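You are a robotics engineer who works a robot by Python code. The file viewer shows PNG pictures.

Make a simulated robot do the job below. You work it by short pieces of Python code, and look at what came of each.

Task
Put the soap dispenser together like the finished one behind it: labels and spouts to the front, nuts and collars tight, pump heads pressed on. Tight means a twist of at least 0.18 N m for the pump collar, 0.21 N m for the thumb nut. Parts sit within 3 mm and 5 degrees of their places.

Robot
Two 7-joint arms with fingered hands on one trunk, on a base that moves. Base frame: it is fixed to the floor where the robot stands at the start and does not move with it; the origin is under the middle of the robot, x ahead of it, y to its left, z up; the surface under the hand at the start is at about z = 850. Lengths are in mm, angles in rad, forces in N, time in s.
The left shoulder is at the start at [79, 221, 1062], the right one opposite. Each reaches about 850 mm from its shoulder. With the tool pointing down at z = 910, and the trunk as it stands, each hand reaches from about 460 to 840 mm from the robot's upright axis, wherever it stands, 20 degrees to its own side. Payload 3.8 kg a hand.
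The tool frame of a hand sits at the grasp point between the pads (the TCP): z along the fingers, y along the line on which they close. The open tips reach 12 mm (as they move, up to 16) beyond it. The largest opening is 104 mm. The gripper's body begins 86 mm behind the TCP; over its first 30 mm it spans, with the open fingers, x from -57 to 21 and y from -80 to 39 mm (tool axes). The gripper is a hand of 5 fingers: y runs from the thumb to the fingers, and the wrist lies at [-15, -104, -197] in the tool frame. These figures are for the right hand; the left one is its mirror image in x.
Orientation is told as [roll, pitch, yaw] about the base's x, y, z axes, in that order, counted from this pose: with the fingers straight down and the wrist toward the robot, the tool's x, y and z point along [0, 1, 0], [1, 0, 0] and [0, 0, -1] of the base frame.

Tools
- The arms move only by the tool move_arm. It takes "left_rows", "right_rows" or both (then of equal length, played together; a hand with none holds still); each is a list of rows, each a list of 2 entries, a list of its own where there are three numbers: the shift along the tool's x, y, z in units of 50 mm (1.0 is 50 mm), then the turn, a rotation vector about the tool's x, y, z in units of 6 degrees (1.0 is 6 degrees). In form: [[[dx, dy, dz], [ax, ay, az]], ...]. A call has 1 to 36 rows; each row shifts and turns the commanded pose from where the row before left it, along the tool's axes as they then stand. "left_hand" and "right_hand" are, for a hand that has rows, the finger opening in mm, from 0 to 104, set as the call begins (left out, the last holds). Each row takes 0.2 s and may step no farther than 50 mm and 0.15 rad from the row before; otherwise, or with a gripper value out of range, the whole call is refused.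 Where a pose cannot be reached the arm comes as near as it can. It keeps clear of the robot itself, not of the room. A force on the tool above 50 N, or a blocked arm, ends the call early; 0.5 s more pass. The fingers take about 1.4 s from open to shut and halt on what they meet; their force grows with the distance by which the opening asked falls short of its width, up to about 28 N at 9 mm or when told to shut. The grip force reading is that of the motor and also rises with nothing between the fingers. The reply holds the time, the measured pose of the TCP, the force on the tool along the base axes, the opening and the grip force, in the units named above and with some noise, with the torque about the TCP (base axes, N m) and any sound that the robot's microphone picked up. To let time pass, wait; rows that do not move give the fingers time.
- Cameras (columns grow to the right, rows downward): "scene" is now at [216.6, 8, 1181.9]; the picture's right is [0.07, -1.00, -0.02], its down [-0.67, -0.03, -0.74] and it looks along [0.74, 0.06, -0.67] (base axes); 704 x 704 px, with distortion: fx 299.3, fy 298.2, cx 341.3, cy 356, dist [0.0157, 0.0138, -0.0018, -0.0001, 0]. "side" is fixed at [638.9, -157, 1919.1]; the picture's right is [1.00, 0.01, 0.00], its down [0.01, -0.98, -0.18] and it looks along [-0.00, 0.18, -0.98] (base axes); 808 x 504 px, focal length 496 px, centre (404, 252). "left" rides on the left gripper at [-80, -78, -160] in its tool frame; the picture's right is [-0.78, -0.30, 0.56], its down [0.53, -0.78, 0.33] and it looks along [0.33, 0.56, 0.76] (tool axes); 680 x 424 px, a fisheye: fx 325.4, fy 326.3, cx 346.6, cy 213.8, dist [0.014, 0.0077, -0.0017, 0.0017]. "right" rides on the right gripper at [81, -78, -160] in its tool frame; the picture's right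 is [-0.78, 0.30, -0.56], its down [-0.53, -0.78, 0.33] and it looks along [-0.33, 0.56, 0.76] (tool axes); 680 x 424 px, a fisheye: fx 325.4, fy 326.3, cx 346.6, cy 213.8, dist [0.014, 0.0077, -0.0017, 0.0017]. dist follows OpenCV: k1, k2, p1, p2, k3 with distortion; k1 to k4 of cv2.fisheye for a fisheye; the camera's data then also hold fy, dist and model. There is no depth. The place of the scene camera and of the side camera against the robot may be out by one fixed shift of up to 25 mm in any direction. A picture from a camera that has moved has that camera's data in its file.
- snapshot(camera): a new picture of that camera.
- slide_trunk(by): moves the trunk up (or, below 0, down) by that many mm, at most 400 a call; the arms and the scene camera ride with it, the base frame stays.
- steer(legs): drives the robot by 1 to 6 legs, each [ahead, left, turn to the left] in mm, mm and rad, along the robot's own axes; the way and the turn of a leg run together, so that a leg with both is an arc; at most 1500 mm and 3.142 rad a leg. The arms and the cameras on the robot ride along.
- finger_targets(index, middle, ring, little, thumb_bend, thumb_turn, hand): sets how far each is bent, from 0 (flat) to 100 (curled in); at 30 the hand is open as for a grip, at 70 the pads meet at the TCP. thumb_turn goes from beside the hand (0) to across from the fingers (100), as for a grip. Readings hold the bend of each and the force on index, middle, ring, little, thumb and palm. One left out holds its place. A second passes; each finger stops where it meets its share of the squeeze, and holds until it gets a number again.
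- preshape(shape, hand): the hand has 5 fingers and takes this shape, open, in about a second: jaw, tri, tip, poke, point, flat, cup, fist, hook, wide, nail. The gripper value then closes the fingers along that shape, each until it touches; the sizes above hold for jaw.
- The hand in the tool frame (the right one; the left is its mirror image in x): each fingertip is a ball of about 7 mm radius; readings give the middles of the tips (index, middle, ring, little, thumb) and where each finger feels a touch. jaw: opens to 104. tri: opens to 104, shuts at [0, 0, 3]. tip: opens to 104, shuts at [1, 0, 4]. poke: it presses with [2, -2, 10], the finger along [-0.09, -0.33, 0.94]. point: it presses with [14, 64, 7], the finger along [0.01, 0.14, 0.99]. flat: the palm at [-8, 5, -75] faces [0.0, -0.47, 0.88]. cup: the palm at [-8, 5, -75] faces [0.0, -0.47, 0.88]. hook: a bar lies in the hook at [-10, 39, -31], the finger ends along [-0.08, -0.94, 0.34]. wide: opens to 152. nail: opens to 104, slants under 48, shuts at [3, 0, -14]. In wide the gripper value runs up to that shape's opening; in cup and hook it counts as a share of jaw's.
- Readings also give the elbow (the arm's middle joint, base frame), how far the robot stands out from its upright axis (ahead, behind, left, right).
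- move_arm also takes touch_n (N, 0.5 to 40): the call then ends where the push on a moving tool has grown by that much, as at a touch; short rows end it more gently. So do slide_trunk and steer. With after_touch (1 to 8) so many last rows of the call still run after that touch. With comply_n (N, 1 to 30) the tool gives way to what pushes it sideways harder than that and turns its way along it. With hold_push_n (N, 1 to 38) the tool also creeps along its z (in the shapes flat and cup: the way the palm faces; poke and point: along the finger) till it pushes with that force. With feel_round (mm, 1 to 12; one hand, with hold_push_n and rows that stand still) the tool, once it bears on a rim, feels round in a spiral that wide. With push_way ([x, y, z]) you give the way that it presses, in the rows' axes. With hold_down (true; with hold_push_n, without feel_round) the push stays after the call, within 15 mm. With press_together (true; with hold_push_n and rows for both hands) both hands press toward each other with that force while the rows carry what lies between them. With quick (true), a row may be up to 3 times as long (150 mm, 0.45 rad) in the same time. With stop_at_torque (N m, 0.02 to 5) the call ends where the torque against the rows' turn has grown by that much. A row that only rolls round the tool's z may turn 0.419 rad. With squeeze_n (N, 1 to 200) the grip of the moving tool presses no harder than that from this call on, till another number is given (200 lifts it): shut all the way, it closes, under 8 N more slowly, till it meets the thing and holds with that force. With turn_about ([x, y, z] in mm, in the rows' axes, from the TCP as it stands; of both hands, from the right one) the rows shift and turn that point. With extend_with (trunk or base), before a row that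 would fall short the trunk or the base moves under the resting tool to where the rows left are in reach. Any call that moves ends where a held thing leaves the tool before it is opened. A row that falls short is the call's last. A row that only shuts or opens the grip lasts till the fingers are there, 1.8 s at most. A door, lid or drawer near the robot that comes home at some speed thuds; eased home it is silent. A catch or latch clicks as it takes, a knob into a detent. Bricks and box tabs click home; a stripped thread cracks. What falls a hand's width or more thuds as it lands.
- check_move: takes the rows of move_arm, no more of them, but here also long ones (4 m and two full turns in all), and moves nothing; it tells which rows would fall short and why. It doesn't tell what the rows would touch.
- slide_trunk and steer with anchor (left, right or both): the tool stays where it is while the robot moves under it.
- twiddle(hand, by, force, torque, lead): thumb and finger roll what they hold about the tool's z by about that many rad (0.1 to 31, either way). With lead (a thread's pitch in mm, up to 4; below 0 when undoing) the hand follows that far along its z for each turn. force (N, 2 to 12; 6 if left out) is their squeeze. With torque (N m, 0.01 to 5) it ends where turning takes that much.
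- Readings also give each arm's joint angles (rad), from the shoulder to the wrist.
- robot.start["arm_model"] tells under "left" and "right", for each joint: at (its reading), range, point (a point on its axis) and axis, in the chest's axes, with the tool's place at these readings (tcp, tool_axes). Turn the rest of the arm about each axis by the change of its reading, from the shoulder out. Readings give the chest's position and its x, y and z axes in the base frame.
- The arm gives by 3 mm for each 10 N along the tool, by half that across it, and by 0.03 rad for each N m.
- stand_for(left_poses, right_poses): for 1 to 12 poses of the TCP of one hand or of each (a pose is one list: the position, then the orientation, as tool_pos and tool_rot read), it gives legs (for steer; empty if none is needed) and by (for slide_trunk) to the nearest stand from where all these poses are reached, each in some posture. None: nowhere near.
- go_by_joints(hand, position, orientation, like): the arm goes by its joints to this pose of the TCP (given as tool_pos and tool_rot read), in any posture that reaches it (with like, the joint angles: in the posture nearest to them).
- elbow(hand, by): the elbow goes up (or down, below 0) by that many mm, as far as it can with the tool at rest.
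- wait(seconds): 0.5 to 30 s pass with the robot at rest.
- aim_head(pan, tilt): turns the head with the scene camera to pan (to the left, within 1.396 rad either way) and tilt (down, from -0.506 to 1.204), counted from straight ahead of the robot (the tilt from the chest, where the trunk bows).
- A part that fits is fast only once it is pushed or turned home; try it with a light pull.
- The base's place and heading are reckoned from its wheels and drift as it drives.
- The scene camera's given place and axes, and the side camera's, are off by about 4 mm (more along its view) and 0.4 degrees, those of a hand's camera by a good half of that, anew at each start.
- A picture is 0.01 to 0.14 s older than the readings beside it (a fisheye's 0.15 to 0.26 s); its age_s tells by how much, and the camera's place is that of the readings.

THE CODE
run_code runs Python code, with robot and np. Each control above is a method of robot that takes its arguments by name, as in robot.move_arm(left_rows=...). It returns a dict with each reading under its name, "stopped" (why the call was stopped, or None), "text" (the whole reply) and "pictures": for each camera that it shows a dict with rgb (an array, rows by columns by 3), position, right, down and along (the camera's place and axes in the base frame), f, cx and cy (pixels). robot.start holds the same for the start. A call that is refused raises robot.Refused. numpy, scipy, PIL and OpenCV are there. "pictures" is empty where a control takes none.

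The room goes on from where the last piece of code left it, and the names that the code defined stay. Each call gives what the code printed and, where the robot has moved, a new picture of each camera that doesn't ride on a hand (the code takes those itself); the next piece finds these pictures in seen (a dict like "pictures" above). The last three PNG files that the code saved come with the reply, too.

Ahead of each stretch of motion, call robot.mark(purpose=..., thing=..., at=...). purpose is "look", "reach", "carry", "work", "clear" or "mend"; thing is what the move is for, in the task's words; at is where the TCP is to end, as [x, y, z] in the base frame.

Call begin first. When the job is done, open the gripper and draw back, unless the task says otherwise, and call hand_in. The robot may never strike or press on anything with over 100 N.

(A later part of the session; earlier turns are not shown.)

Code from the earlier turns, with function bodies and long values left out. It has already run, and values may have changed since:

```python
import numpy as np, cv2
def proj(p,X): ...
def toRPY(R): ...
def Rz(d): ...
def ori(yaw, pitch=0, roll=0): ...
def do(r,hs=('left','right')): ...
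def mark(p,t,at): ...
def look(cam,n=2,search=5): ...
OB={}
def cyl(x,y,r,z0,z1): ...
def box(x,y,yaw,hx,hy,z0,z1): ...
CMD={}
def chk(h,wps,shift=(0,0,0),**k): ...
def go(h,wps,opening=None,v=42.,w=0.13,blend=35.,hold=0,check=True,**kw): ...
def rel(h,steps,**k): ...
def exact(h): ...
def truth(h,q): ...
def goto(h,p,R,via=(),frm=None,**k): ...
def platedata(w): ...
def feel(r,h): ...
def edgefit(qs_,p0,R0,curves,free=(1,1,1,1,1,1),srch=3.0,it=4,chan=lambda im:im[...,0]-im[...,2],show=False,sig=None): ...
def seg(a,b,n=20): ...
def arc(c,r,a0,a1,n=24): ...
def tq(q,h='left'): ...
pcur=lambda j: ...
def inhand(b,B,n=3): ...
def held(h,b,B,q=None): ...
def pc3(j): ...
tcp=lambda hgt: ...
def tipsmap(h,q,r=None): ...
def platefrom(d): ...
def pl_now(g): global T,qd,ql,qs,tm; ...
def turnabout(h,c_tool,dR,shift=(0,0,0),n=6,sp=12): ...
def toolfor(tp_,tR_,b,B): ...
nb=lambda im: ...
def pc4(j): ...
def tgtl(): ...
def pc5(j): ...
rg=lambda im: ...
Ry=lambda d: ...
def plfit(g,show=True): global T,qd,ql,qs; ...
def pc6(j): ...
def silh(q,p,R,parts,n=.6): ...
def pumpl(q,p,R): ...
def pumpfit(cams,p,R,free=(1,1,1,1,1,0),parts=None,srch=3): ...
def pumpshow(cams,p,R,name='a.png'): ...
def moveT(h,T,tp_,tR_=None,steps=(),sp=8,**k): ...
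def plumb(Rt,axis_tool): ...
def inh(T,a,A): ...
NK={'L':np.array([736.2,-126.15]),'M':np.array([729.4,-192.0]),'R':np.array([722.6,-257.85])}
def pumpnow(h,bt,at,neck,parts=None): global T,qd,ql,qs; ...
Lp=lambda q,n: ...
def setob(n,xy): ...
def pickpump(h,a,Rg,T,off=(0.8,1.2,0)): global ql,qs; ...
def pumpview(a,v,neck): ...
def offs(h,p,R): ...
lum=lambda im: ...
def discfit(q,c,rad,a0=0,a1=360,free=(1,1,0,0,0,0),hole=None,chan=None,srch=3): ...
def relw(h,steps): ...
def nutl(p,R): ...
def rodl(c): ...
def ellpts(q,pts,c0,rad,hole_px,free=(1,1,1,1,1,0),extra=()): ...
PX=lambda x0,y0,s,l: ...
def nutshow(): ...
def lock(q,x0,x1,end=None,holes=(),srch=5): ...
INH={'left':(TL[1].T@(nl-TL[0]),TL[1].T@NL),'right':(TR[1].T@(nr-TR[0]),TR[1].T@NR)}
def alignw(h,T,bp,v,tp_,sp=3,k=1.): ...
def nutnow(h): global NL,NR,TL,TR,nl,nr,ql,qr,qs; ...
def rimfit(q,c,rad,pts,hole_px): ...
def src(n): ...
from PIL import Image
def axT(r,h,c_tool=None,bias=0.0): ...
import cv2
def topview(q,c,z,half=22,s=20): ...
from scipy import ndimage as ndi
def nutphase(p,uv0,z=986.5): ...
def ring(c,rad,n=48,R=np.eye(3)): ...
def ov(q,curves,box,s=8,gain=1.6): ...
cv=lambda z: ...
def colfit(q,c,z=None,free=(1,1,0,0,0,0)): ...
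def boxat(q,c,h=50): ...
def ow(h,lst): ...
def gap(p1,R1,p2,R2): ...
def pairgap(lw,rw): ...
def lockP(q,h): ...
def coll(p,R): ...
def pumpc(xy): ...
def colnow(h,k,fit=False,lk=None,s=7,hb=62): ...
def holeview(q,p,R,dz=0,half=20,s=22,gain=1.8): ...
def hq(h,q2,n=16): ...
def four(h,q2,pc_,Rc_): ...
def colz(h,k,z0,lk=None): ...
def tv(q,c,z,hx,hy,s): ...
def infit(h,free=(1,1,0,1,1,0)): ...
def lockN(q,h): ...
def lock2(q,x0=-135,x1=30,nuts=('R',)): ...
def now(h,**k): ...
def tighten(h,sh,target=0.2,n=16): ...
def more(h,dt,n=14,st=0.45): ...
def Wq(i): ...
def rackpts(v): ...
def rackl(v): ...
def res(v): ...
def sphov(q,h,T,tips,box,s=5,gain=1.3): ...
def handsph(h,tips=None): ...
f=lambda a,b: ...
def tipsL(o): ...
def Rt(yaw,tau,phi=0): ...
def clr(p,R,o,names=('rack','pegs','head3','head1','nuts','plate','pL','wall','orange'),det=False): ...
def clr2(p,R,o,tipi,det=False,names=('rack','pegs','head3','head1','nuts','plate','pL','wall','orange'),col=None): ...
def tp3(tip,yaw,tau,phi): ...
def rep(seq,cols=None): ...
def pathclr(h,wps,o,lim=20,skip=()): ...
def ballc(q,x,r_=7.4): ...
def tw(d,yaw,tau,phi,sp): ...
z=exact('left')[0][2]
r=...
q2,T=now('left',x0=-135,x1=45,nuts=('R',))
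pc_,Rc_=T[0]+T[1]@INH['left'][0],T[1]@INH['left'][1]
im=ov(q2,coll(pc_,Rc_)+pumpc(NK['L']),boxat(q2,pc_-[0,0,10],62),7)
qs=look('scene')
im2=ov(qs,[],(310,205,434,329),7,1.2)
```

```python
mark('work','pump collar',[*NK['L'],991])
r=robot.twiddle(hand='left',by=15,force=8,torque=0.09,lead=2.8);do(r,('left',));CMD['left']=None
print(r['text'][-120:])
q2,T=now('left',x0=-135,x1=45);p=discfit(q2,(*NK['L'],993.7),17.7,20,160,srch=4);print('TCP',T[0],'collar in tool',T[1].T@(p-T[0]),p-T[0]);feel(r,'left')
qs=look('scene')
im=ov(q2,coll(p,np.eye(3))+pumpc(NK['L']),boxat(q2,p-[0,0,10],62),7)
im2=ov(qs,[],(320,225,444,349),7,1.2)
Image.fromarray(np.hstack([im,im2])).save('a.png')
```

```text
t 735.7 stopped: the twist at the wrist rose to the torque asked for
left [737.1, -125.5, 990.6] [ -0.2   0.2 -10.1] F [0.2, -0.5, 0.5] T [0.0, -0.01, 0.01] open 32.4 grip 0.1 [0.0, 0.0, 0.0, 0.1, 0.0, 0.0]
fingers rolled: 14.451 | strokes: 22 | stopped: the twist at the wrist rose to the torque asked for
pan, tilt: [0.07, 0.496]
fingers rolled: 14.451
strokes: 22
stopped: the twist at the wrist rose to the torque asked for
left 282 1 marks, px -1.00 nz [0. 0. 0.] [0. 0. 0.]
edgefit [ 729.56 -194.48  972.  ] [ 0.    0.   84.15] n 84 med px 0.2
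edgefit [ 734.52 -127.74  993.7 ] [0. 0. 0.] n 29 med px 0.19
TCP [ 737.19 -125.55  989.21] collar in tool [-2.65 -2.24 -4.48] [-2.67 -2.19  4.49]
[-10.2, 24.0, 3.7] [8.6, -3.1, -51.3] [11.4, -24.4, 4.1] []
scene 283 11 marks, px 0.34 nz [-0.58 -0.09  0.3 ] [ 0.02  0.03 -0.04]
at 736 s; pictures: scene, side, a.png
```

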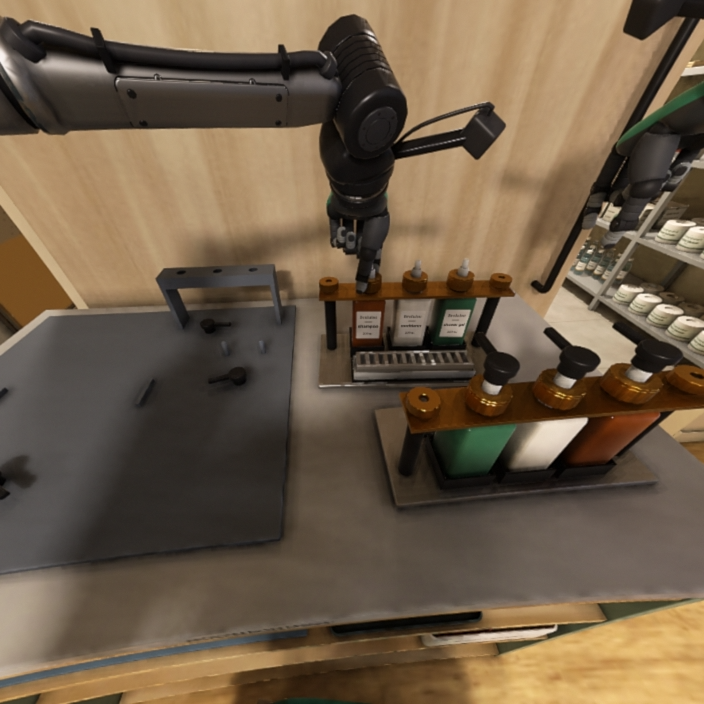

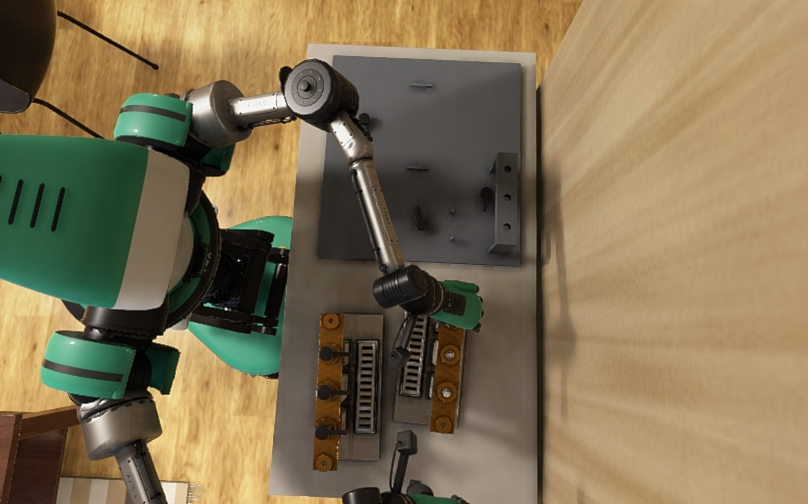

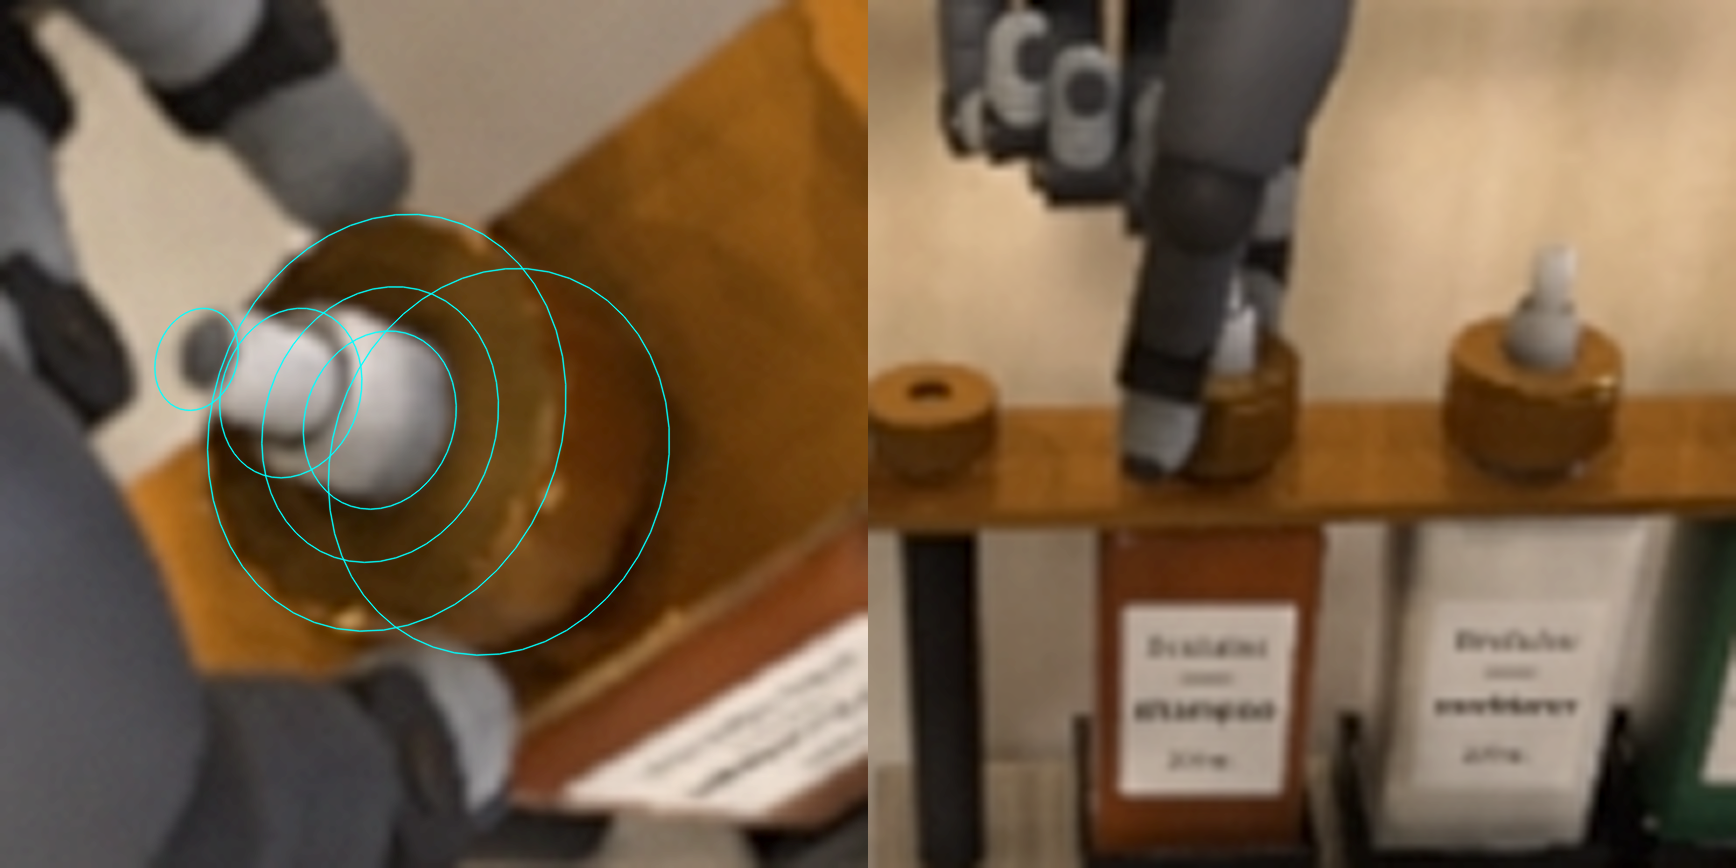

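```python
r=rel('left',[((-0.6,-0.6,0.3),0,2)],opening=0,squeeze_n=20,hold=3);feel(r,'left');t0=axT(r,'left');print('axis torque at grip',t0)
r=more('left',0.21-float(np.clip(t0,-0.05,0.05)),n=16,st=0.5)
```

```text
t 737.3 stopped: None
left [735.8, -124.8, 987.8] [ -0.1   0.2 -10. ] F [-1.1, 3.1, 0.0] T [-0.02, 0.02, 0.08] open 28.4 grip 20.0 [18.2, 0.0, 0.0, 0.0, 19.1, 0.0]
left joints allow a turn about the tool's z of: [1.745, -1.222]
exact [ 736.38 -125.01  988.12] [-0.13  0.13 -9.95] elbow [510.2, 211.8, 1179.4]
[-3.0, 21.8, 3.9] [7.4, -4.3, -54.7] [0.3, -22.1, 2.7] ['left_touch: [[-2.2, 18.4, 4.5], -, -, -, [-1.1, -16.9, 3.2]]']
axis torque at grip 0.083
t 739.8 stopped: stopped in row 7 (left hand): the torque grew by the amount asked; the commanded pose is now the measured one
left [737.7, -125.5, 989.7] [ -0.1   0.2 -27.8] F [-1.2, 1.5, 0.9] T [0.0, -0.02, 0.25] open 28.2 grip 20.2 [17.1, 0.0, 0.0, 0.0, 19.1, 0.0]
left joints allow a turn about the tool's z of: [1.396, -1.571] | stopped in row 7 (left hand): the torque grew by the amount asked; the commanded pose is now the measured one
[-1.0, 21.1, 3.5] [8.2, -2.8, -59.0] [-3.7, -20.8, 3.1] ['left_touch: [[-1.5, 16.4, 4.1], -, -, -, [-4.4, -17.7, 3.7]]']
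axis torque 0.254 []
at 740 s; pictures: scene, side
```

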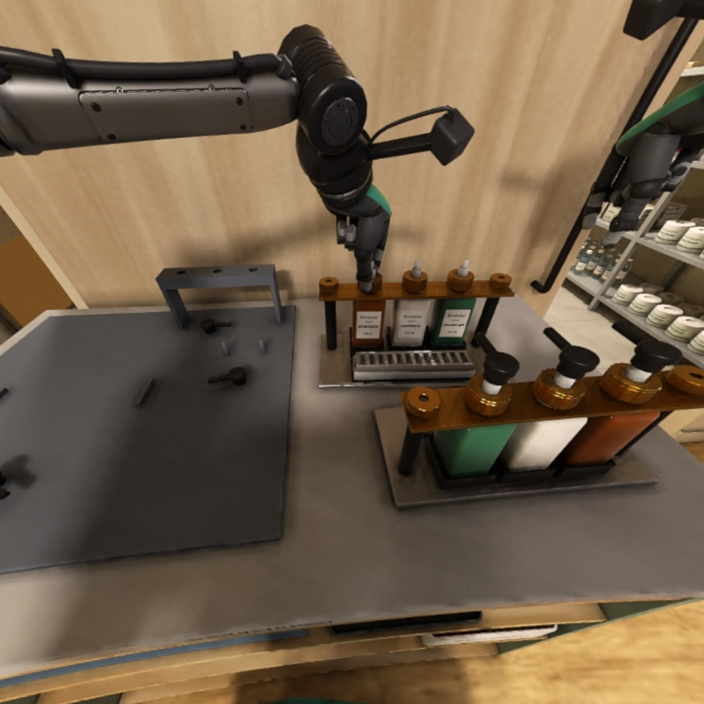

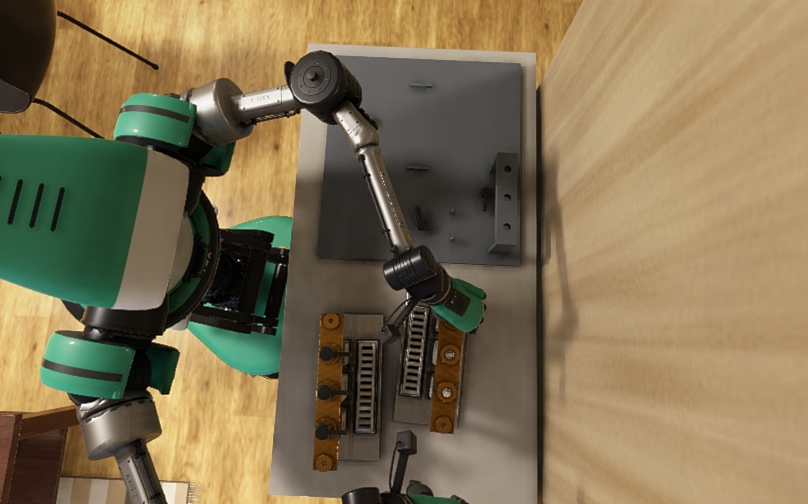

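```python
OB['cL']=[cyl(*NK['L'],18.5,972,995)]
def br(im,g=4,ga=0.7): return np.clip(255*(im/255.*g)**ga,0,255).astype(np.uint8)
def crop(q,c,h,s,g=3):
    b=boxat(q,c,h);im=np.zeros((2*h,2*h,3),np.uint8);t=q['rgb'][b[1]:b[3],b[0]:b[2]];im[:t.shape[0],:t.shape[1]]=t
    return br(cv2.resize(im,None,fx=s,fy=s,interpolation=cv2.INTER_CUBIC),g),b
H={1:np.array([681.1,79.1,877]),2:np.array([549.9,322.3,877.5]),3:np.array([821,151.4,877.5])}
L=[(227,2),(233,2),(229,2),(234,2),(274,3),(236,3),(255,1),(218,1)]
ims=[]
for i,k in L:
    im,b=crop(Wq(i),H[k]+[0,-15 if k>1 else 15,-5],55,4);ims.append(im);print(i,k,b)
Image.fromarray(np.vstack([np.hstack(ims[:4]),np.hstack(ims[4:])])).save('a.png')
```

```text
227 2 (384, 314, 494, 424)
233 2 (366, 312, 476, 422)
229 2 (123, 70, 233, 180)
234 2 (125, 49, 235, 159)
274 3 (275, 85, 385, 195)
236 3 (0, 0, 110, 110)
255 1 (358, 310, 468, 420)
218 1 (539, 0, 649, 110)
at 740 s; pictures: a.png
```

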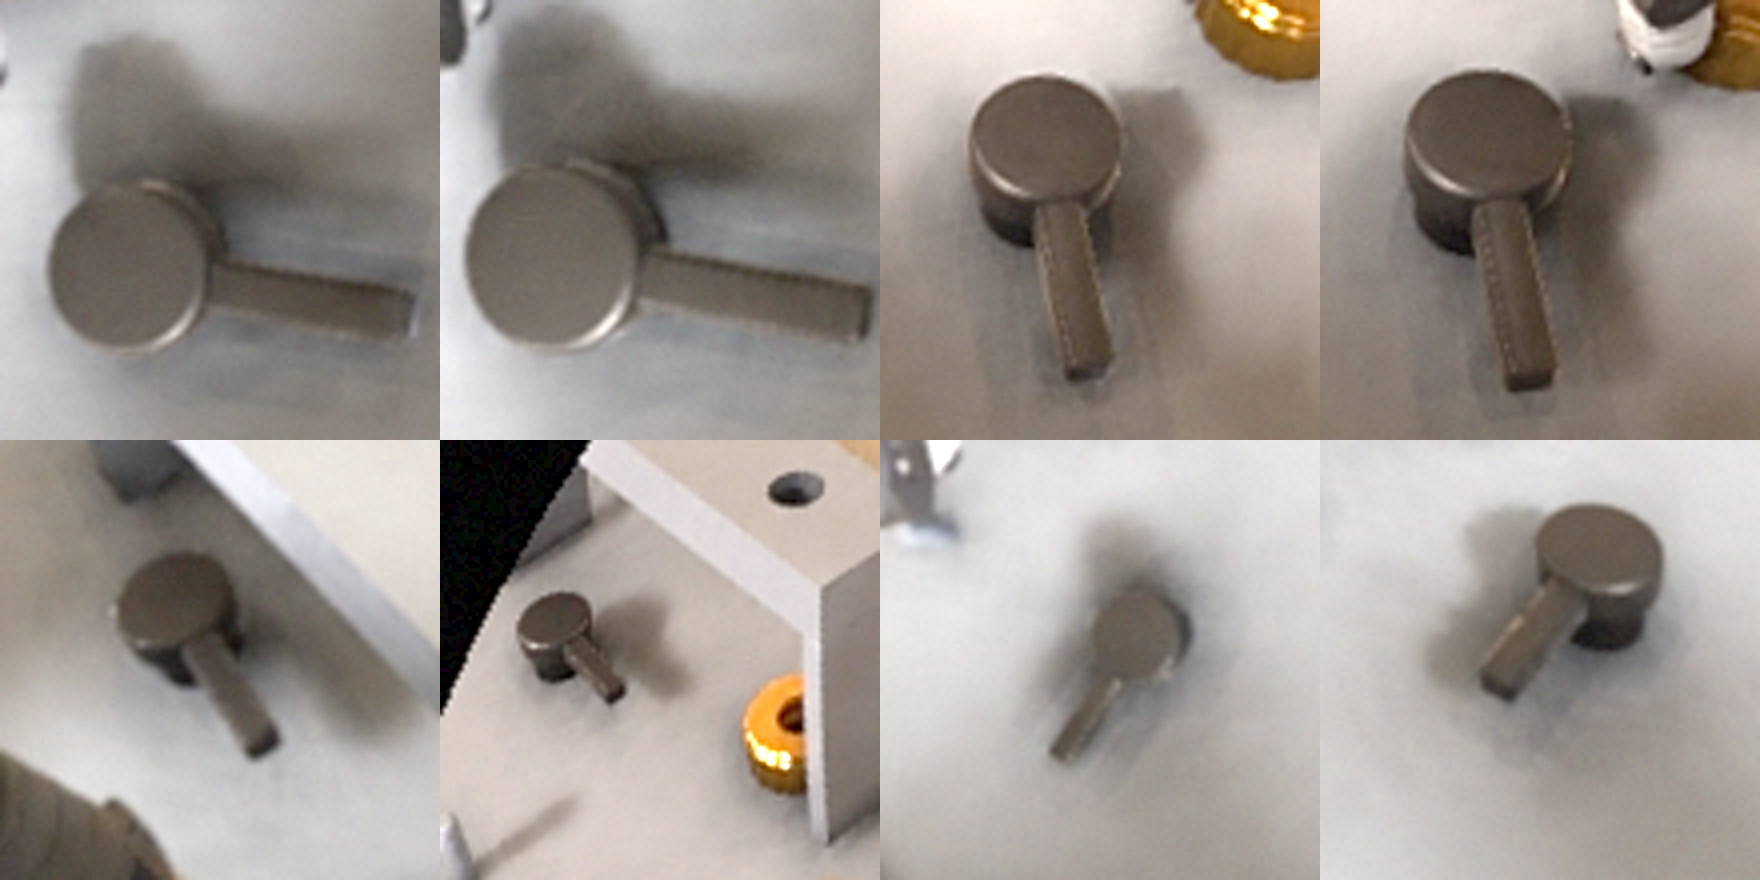

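```python
HD=dict(r=13,t=7,rs=9.5,h=20,L=44,w=3.6,z0=2,z1=7)
def headl(p,R,d=None):
    d=d or HD;f=lambda l:np.array(l,float)@R.T+p
    o=[ring(p,d['r'],R=R),ring(p-d['t']*R[:,2],d['r'],R=R),ring(p-d['h']*R[:,2],d['rs'],R=R)]
    for z in (d['z0'],d['z1']): o.append(f([(12.5,d['w'],-z),(d['L'],d['w'],-z),(d['L'],-d['w'],-z),(12.5,-d['w'],-z)]))
    return o
def headcv(q,p,R,sock=False):
    l=R.T@(q['position']-p);az=np.degrees(np.arctan2(l[1],l[0]));d=HD;o=[]
    a=np.arange(az+95,az+266,4.);a=a[np.abs((a+180)%360-180)>24]
    for g in np.split(a,np.where(np.diff(a)>5)[0]+1):
        if len(g)>3: o.append(arc((0,0,-0.3),d['r'],g[0],g[-1],len(g)))
    for sg in (1,-1):
        z=d['z1'] if sg*l[1]>d['w'] else d['z0']
        o.append(seg((19,sg*d['w'],-z),(d['L']-2,sg*d['w'],-z),20))
    return o
def headfit(qs_,p,R,free=(1,1,0,0,0,1),srch=3.5):
    return edgefit(qs_,p,R,lambda j:headcv(qs_[j],p,R),free=free,chan=lambda im:60*np.log(im.mean(2)+8),srch=srch,it=6)
HP={}
HP[2]=headfit([Wq(i) for i in (227,233,229,234)],H[2],Rz(-125),free=(1,1,1,0,0,1))
HP[3]=headfit([Wq(i) for i in (274,236,270)],H[3],Rz(-92),free=(1,1,0,0,0,1))
HP[1]=headfit([Wq(i) for i in (255,218,235)],H[1],Rz(100),free=(1,1,0,0,0,1))
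ims=[]
for i,k in [(233,2),(234,2),(274,3),(236,3),(255,1),(218,1)]:
    q=Wq(i);c=HP[k][0]+HP[k][1]@[14,0,-5];b=boxat(q,c,56 if k==2 else 35);im=ov(q,headl(*HP[k]),b,5 if k==2 else 8,3.5);t=np.zeros((560,560,3),np.uint8);t[:im.shape[0],:im.shape[1]]=im;ims.append(t)
Image.fromarray(np.vstack([np.hstack(ims[:3]),np.hstack(ims[3:])])).save('a.png')
```

```text
edgefit [550.75 321.56 878.77] [   0.      0.   -123.36] n 213 med px 0.55
edgefit [821.21 154.07 877.5 ] [  0.     0.   -96.98] n 200 med px 0.29
edgefit [680.96  77.39 877.  ] [  0.     0.   104.48] n 140 med px 0.34
at 740 s; pictures: a.png
```

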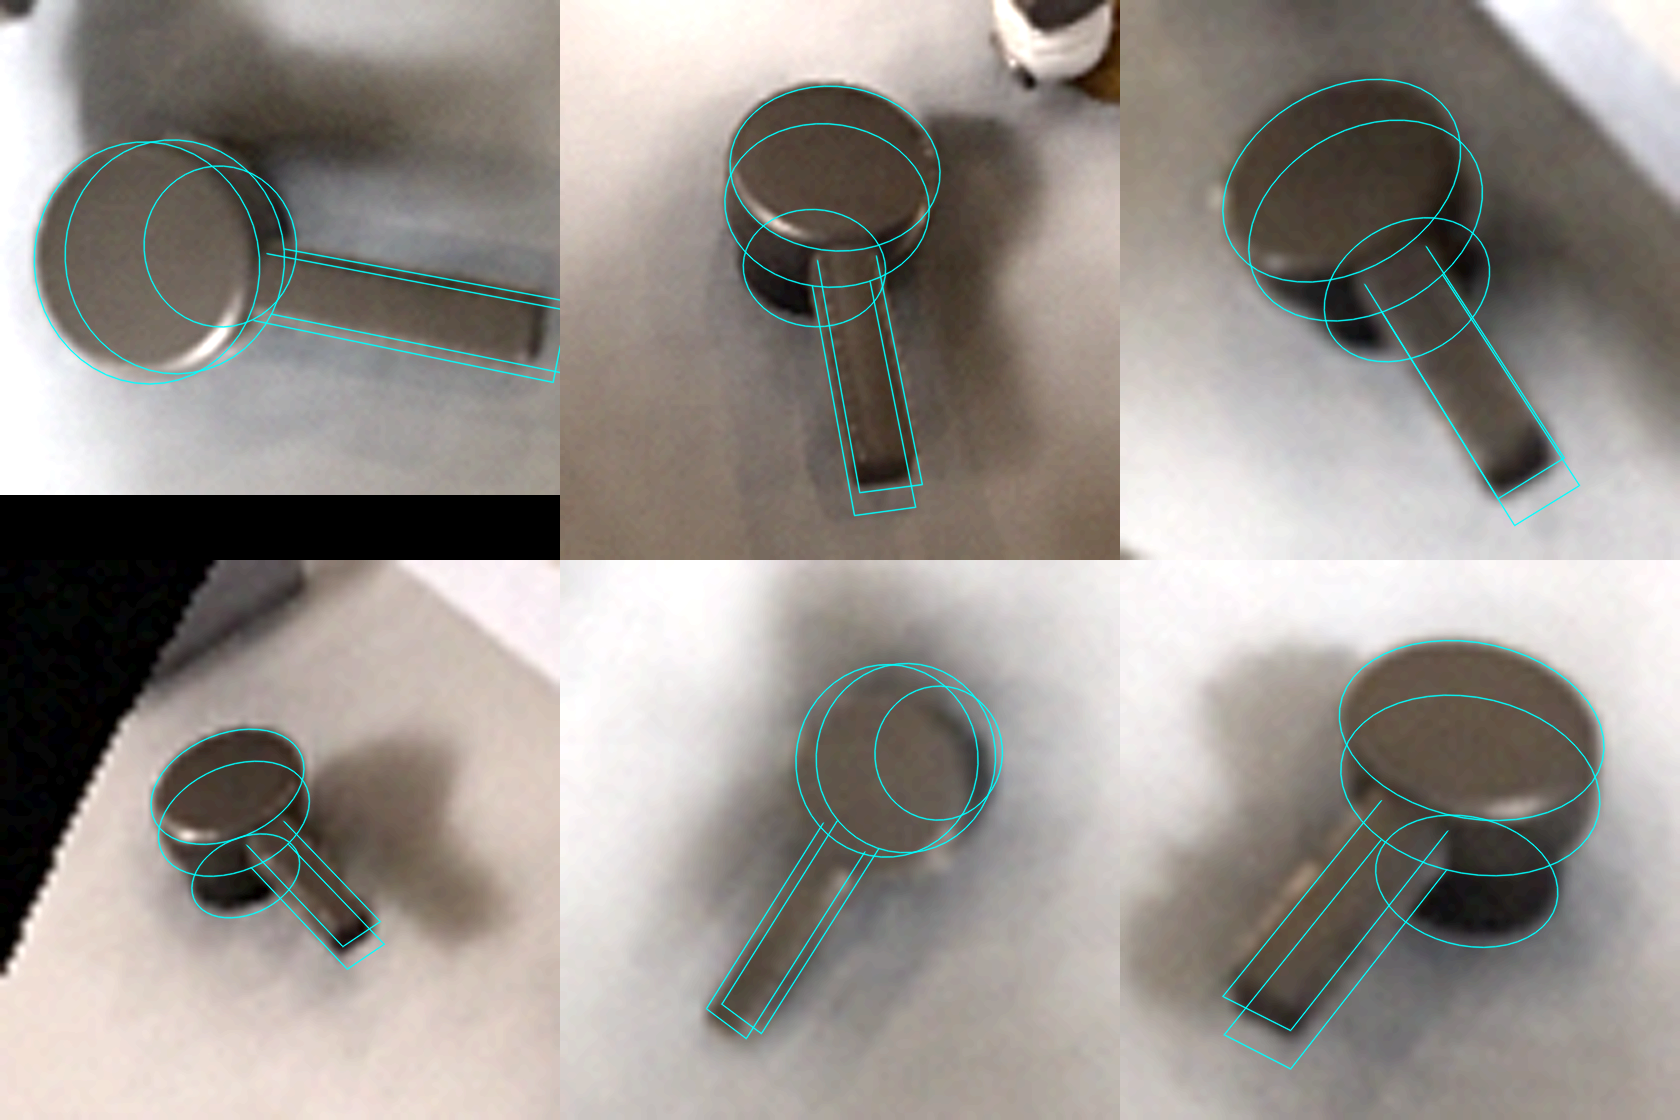

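```python
HD=dict(r=13,t=7,rs=9.3,h=18.5,L=41.5,w=3.5,z0=1,z1=6)
HP[2]=headfit([Wq(i) for i in (227,233,229,234)],H[2],Rz(-124),free=(1,1,1,0,0,1))
HP[3]=headfit([Wq(i) for i in (274,236,270)],H[3],Rz(-96),free=(1,1,0,0,0,1))
HP[1]=headfit([Wq(i) for i in (255,218,235)],H[1],Rz(103),free=(1,1,0,0,0,1))
def hob(p,R):
    a=np.degrees(np.arctan2(R[1,0],R[0,0]));c=p+R@[27,0,0]
    return [cyl(p[0],p[1],13,p[2]-18.5,p[2]),box(c[0],c[1],a,14.5,3.5,p[2]-6,p[2]-1)]
for k in (1,2,3): OB['head%d'%k]=hob(*HP[k])
h3=HP[3][0];keep=OB['head3'];OB['head3']=keep[1:]
res_=[]
for yaw in range(10,60,5):
    for tau in range(-65,-14,5):
        for phi in (-10,-5,0,5,10):
            R=Rt(yaw,tau,phi);p=np.r_[h3[:2],873.5]-R@[0,0,3.6]
            res_.append((clr(p,R,35),yaw,tau,phi))
res_.sort(reverse=True);print(res_[:20])
for b in res_[:3]:
    R=Rt(*b[1:]);print(b,sorted(clr(np.r_[h3[:2],873.5]-R@[0,0,3.6],R,35,det=True).items(),key=lambda x:x[1])[:4])
OB['head3']=keep
for k in 'LMR':
    for yw in (-52,-62):
        print(k,yw,chk('left',[(np.array([735,-125,1060.]),ori(-40)),(np.r_[NK[k],1055],ori(yw)),(np.r_[NK[k],1020],ori(yw))])[:150], gap(np.r_[NK[k],1050],ori(yw),*exact('right')))
```

```text
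edgefit [550.78 321.59 878.68] [   0.      0.   -123.78] n 216 med px 0.47
edgefit [821.22 154.04 877.5 ] [  0.     0.   -97.15] n 205 med px 0.28
edgefit [680.89  77.4  877.  ] [  0.    0.  104.7] n 147 med px 0.3
[(2.8, 50, -30, -10), (1.5, 55, -45, -10), (1.5, 55, -50, -10), (1.4, 55, -25, -10), (1.4, 55, -30, -10), (1.4, 55, -35, -10), (1.4, 45, -35, -10), (1.1, 55, -40, -10), (1.0, 55, -25, -5), (0.8, 50, -35, -10), (0.8, 45, -30, -10), (0.0, 55, -50, -5), (-0.0, 45, -30, -5), (-0.0, 40, -35, -10), (-0.1, 50, -30, -5), (-0.2, 55, -55, -10), (-0.4, 50, -25, -5), (-0.4, 40, -40, -10), (-0.6, 50, -55, -10), (-0.7, 50, -40, -10)]
(2.8, 50, -30, -10) [('rack1', (2.8, 24)), ('rack0', (3.1, 23)), ('head30', (3.2, 41)), ('mat', (9.7, 41))]
(1.5, 55, -45, -10) [('rack1', (1.5, 24)), ('head30', (1.5, 41)), ('mat', (9.5, 36)), ('pegs0', (14.9, 39))]
(1.5, 55, -50, -10) [('head30', (1.5, 41)), ('rack1', (2.3, 24)), ('mat', (4.6, 36)), ('pegs0', (14.3, 39))]
L -52 every row is in reach |  143
L -62 every row is in reach |  161
M -52 every row is in reach |  81
M -62 every row is in reach |  100
R -52 every row is in reach |  25
R -62 every row is in reach |  40
at 740 s; pictures: scene, side
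```

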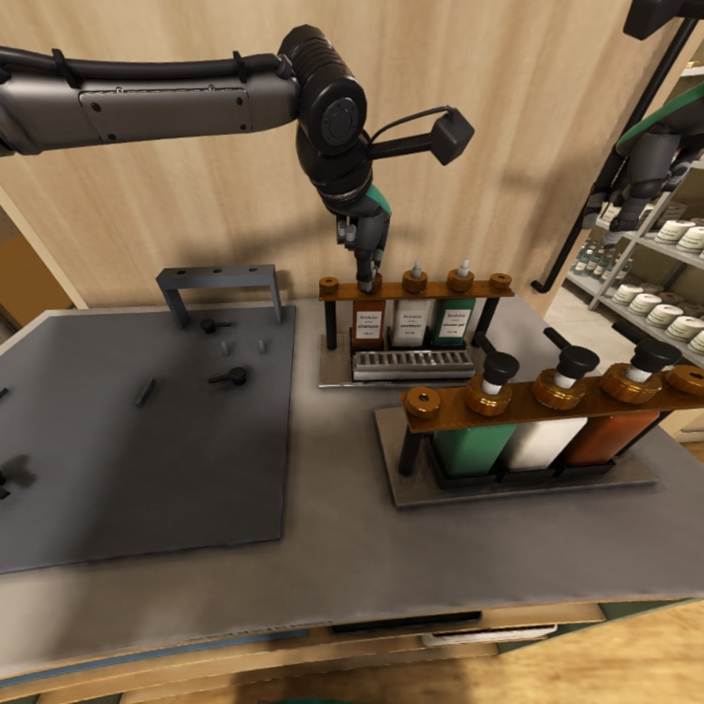

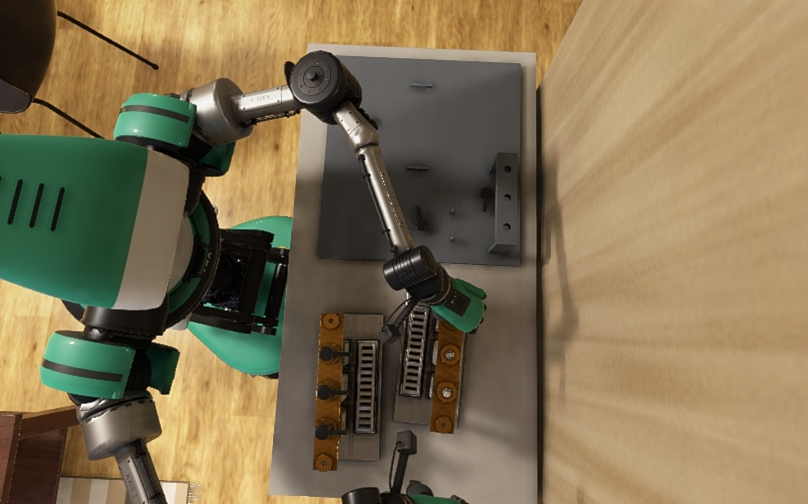

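```python
FRONT=174.15;YP=-60
def spang(R): return np.degrees(np.arctan2(R[1,0],R[0,0]))
y1=YP-(FRONT-104);print(y1)
CMD['left']=None;pl,Rl=exact('left');h1=HP[1][0]
w_=[(pl+[0,0,3],Rl,1.6),(pl+[0,0,50],Rl,25),(np.array([705,-20,1030.]),ori(-75)),(np.array([684,68,945.]),ori(y1+6)),(np.r_[h1[:2],899],ori(y1),20)]
pathclr('left',w_[:],44,lim=20);print(chk('left',w_))
```

```text
-130.15
0 [ 738. -126.  990.] {'orange': (9.6, 41), 'plate': (7.1, 26), 'pL': (9.1, 41), 'cL': (3.1, 41)}
1 [ 738. -126.  991.] {'orange': (9.6, 41), 'plate': (8.6, 26), 'pL': (9.1, 41), 'cL': (3.1, 41)}
2 [ 738. -126. 1002.] {'orange': (12.2, 41), 'plate': (18.5, 26), 'pL': (10.4, 41), 'cL': (3.8, 41)}
3 [ 737. -125. 1023.] {'pL': (17.6, 41), 'cL': (19.3, 26)}
4 [ 735. -118. 1036.] {'pL': (18.4, 26)}
5 [ 731. -103. 1037.] {'pL': (14.2, 26)}
6 [ 726.  -87. 1036.] {'pL': (15.3, 26)}
20 [681.  77. 899.] {'head1': (17.1, 26)}
every row is in reach |
at 740 s; pictures: scene, side
```

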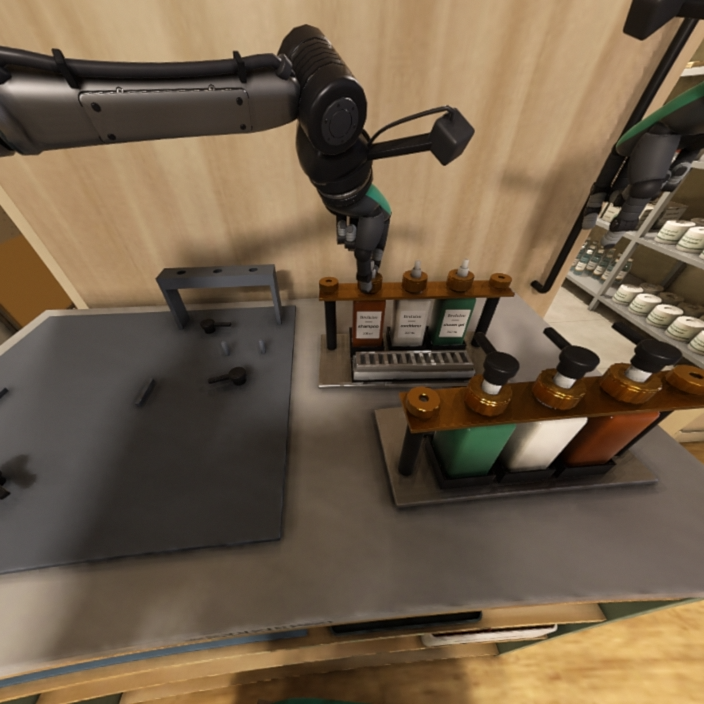

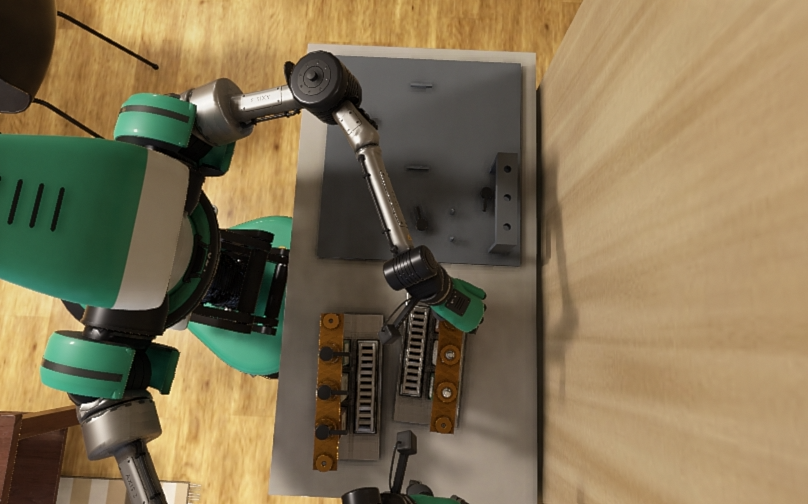

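```python
mark('clear','pump collar',pl+[0,0,55])
r=go('left',[w_[0],(pl+[0,0,55],Rl,25)],opening=45)
mark('reach','pump head',np.r_[h1[:2],877.5])
r=goto('left',np.r_[h1[:2],899],ori(y1),via=w_[2:4],sp=20)
def headnow(k,p0,R0,free=(1,1,0,0,0,1),hb=60,s=7):
    q=look('left');T=truth('left',q);q=hq('left',q,8)
    p,R=headfit([q],p0,R0,free=free);p,R=headfit([q],p,R,free=free,srch=2.5)
    print('TCP',T[0],'head - TCP',p-T[0],'in tool',T[1].T@(p-T[0]),'spout',round(spang(R),1),'hand yaw',np.degrees(toRPY(T[1]))[2].round(1))
    b=boxat(q,p+R@[10,0,0],hb)
    return q,T,p,R,np.hstack([ov(q,headl(p,R),b,s,3),ov(q,[],b,s,3)])
q,T,p,R,im=headnow(1,*HP[1]);Image.fromarray(im).save('a.png')
```

```text
t 742.1 stopped: None
left [737.4, -125.0, 1045.5] [ -0.1   0.2 -28.3] F [0.2, -0.5, 0.3] T [-0.02, 0.0, -0.01] open 44.7 grip 0.0 [0.0, 0.0, 0.0, 0.0, 0.1, 0.1]
left joints allow a turn about the tool's z of: [1.396, -1.396]
exact [ 737.33 -125.28 1045.37] [ -0.09   0.22 -28.27] elbow [506.3, 228.4, 1179.9]
t 746.0 stopped: None
left [679.4, 76.6, 898.2] [   0.1    0.1 -130.2] F [-1.1, -0.2, 0.5] T [0.03, 0.02, -0.04] open 44.7 grip 0.0 [0.0, 0.0, 0.1, 0.0, 0.1, 0.1]
left joints allow a turn about the tool's z of: [1.571, -4.538]
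exact [681.05  76.93 898.28] [   0.07    0.11 -130.22] elbow [498.0, 343.7, 1053.7]
left 284 1 marks, px -1.00 nz [0. 0. 0.] [0. 0. 0.]
edgefit [682.3   80.24 877.  ] [  0.     0.   124.13] n 40 med px 0.2
edgefit [682.42  80.25 877.  ] [  0.     0.   124.47] n 45 med px 0.19
TCP [682.71  77.26 898.37] head - TCP [ -0.29   2.99 -21.37] in tool [-2.18 -2.06 21.37] spout 124.5 hand yaw -130.3
at 746 s; pictures: scene, side, a.png
```

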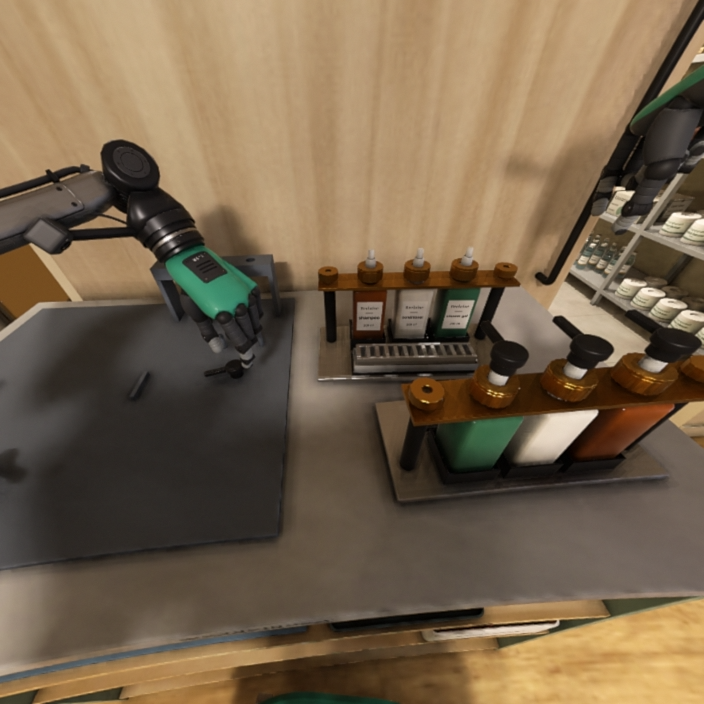

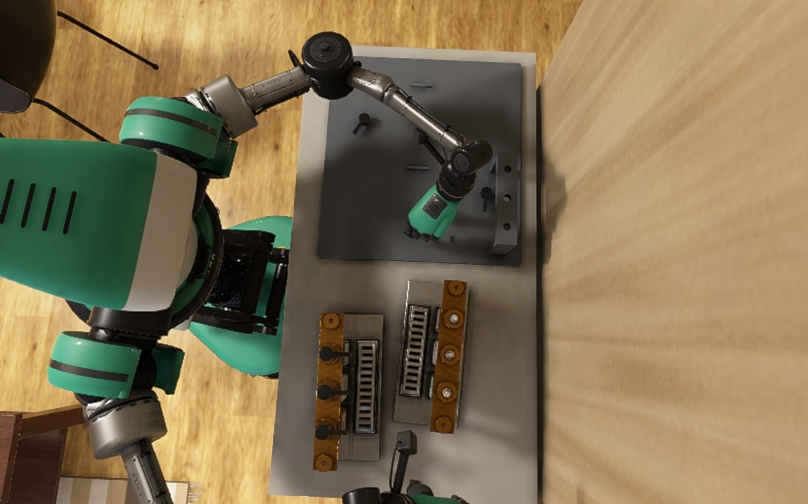

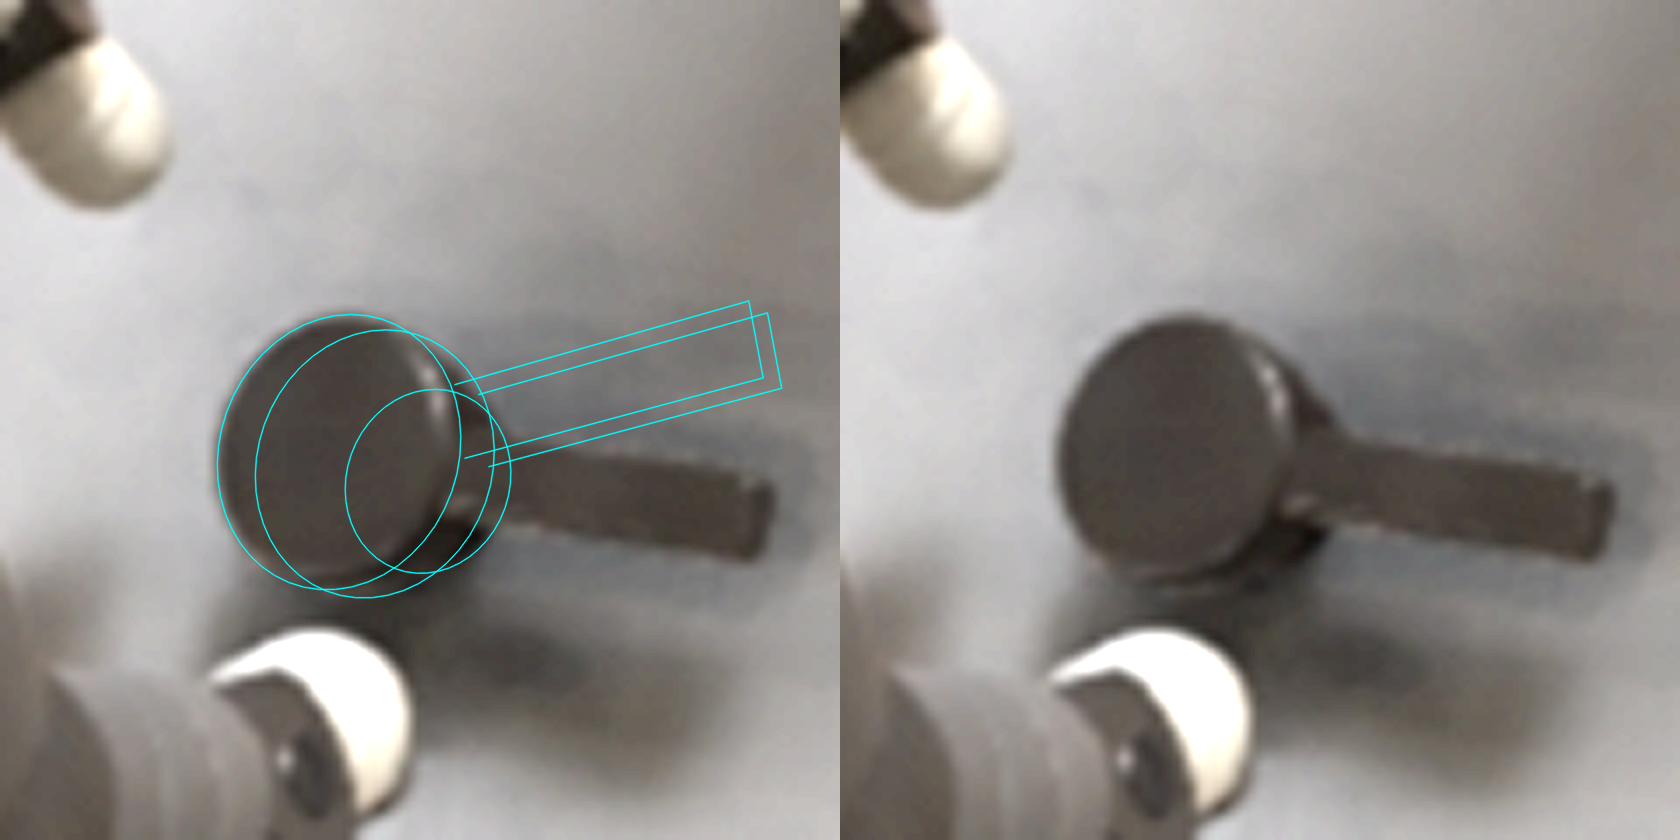

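```python
def spscan(q,p,R,rng=30):
    g=ndi.gaussian_filter(np.log(q['rgb'].astype(float).mean(2)+8),0.7);best=[]
    for a in np.arange(-rng,rng+.1,0.5):
        Rr=R@Rz(a);xs=np.linspace(22,38,12)
        def v(y): 
            uv=proj(q,np.c_[xs,np.full(12,y),np.full(12,-2.5)]@Rr.T+p);return ndi.map_coordinates(g,[uv[:,1],uv[:,0]],order=1).mean()
        best.append((v(-2)+v(0)+v(2)-1.5*(v(-6)+v(6)),a))
    return R@Rz(min(best)[1])
def headfit2(q,p,R,free=(1,1,0,0,0,1)):
    f0=list(free);f0[3:]=[0,0,0]
    p,_=edgefit([q],p,R,lambda j:[c for c in headcv(q,p,R)[:-2]],free=f0,chan=lambda im:60*np.log(im.mean(2)+8),srch=6,it=5)
    R=spscan(q,p,R);return headfit([q],p,R,free=free,srch=2.2)
def headnow(p0,R0,free=(1,1,0,0,0,1),hb=60,s=7):
    q=look('left');T=truth('left',q);q=hq('left',q,8)
    p,R=headfit2(q,p0,R0,free)
    print('TCP',T[0],'head - TCP',p-T[0],'in tool',T[1].T@(p-T[0]),'spout',round(spang(R),1),'hand yaw',np.degrees(toRPY(T[1]))[2].round(1))
    b=boxat(q,p+R@[10,0,0],hb)
    return q,T,p,R,np.hstack([ov(q,headl(p,R),b,s,3),ov(q,[],b,s,3)])
q,T,p,R,im=headnow(np.r_[p[:2],877.5],Rz(103));Image.fromarray(im).save('a.png')
```

```text
left 285 1 marks, px -1.00 nz [0. 0. 0.] [0. 0. 0.]
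edgefit [682.39  80.6  877.5 ] [  0.   0. 103.] n 42 med px 0.18
edgefit [682.43  80.6  877.5 ] [  0.     0.   103.15] n 81 med px 0.16
TCP [682.71  77.26 898.37] head - TCP [ -0.28   3.34 -20.87] in tool [-2.4  -2.33 20.87] spout 103.2 hand yaw -130.3
at 746 s; pictures: a.png
```

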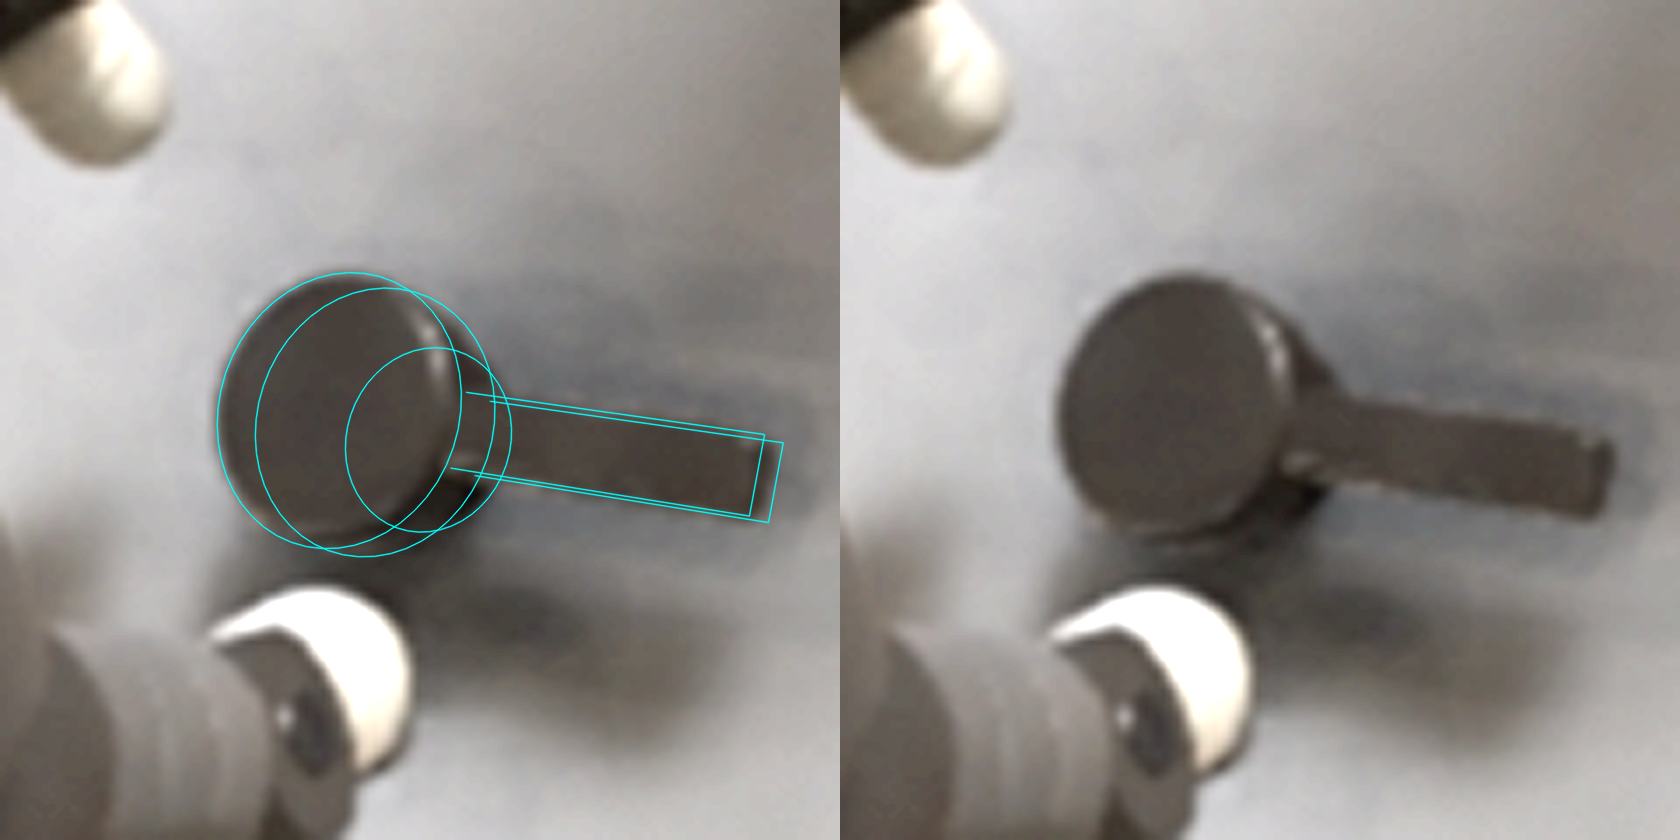

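```python
r=rel('left',[((-0.3,2.6,-8),0,8),((-0.3,2.6,-20.0),0,7)],opening=36,touch_n=4)
q,T,p,R,im=headnow(p,R)
qs=look('scene');tl=np.array(r['left_fingertips'])
im2=ov(qs,headl(*HP[1])+[ballc(qs,T[0]+T[1]@tl[i]) for i in (0,4)],(190,325,295,395),16,2.5)
Image.fromarray(np.vstack([im,im2])).save('a.png')
```

```text
t 747.4 stopped: None
left [681.0, 77.4, 877.7] [   0.1    0.1 -130.1] F [0.0, 0.0, -0.6] T [-0.01, 0.02, 0.01] open 35.8 grip 0.1 [0.1, 0.0, 0.1, 0.0, 0.0, 0.1]
left joints allow a turn about the tool's z of: [1.571, -4.189]
exact [682.66  78.43 877.97] [   0.06    0.14 -130.1 ] elbow [494.8, 342.7, 1039.9]
left 286 1 marks, px -1.00 nz [0. 0. 0.] [0. 0. 0.]
edgefit [682.41  78.32 877.5 ] [  0.     0.   103.15] n 43 med px 0.3
edgefit [682.5   78.33 877.5 ] [  0.     0.   103.24] n 82 med px 0.17
TCP [684.32  79.46 878.24] head - TCP [-1.83 -1.13 -0.74] in tool [-0.67  2.05  0.73] spout 103.2 hand yaw -130.1
scene 287 10 marks, px 0.57 nz [ 0.43 -0.26 -0.44] [-0.01  0.01 -0.04]
at 747 s; pictures: scene, side, a.png
```

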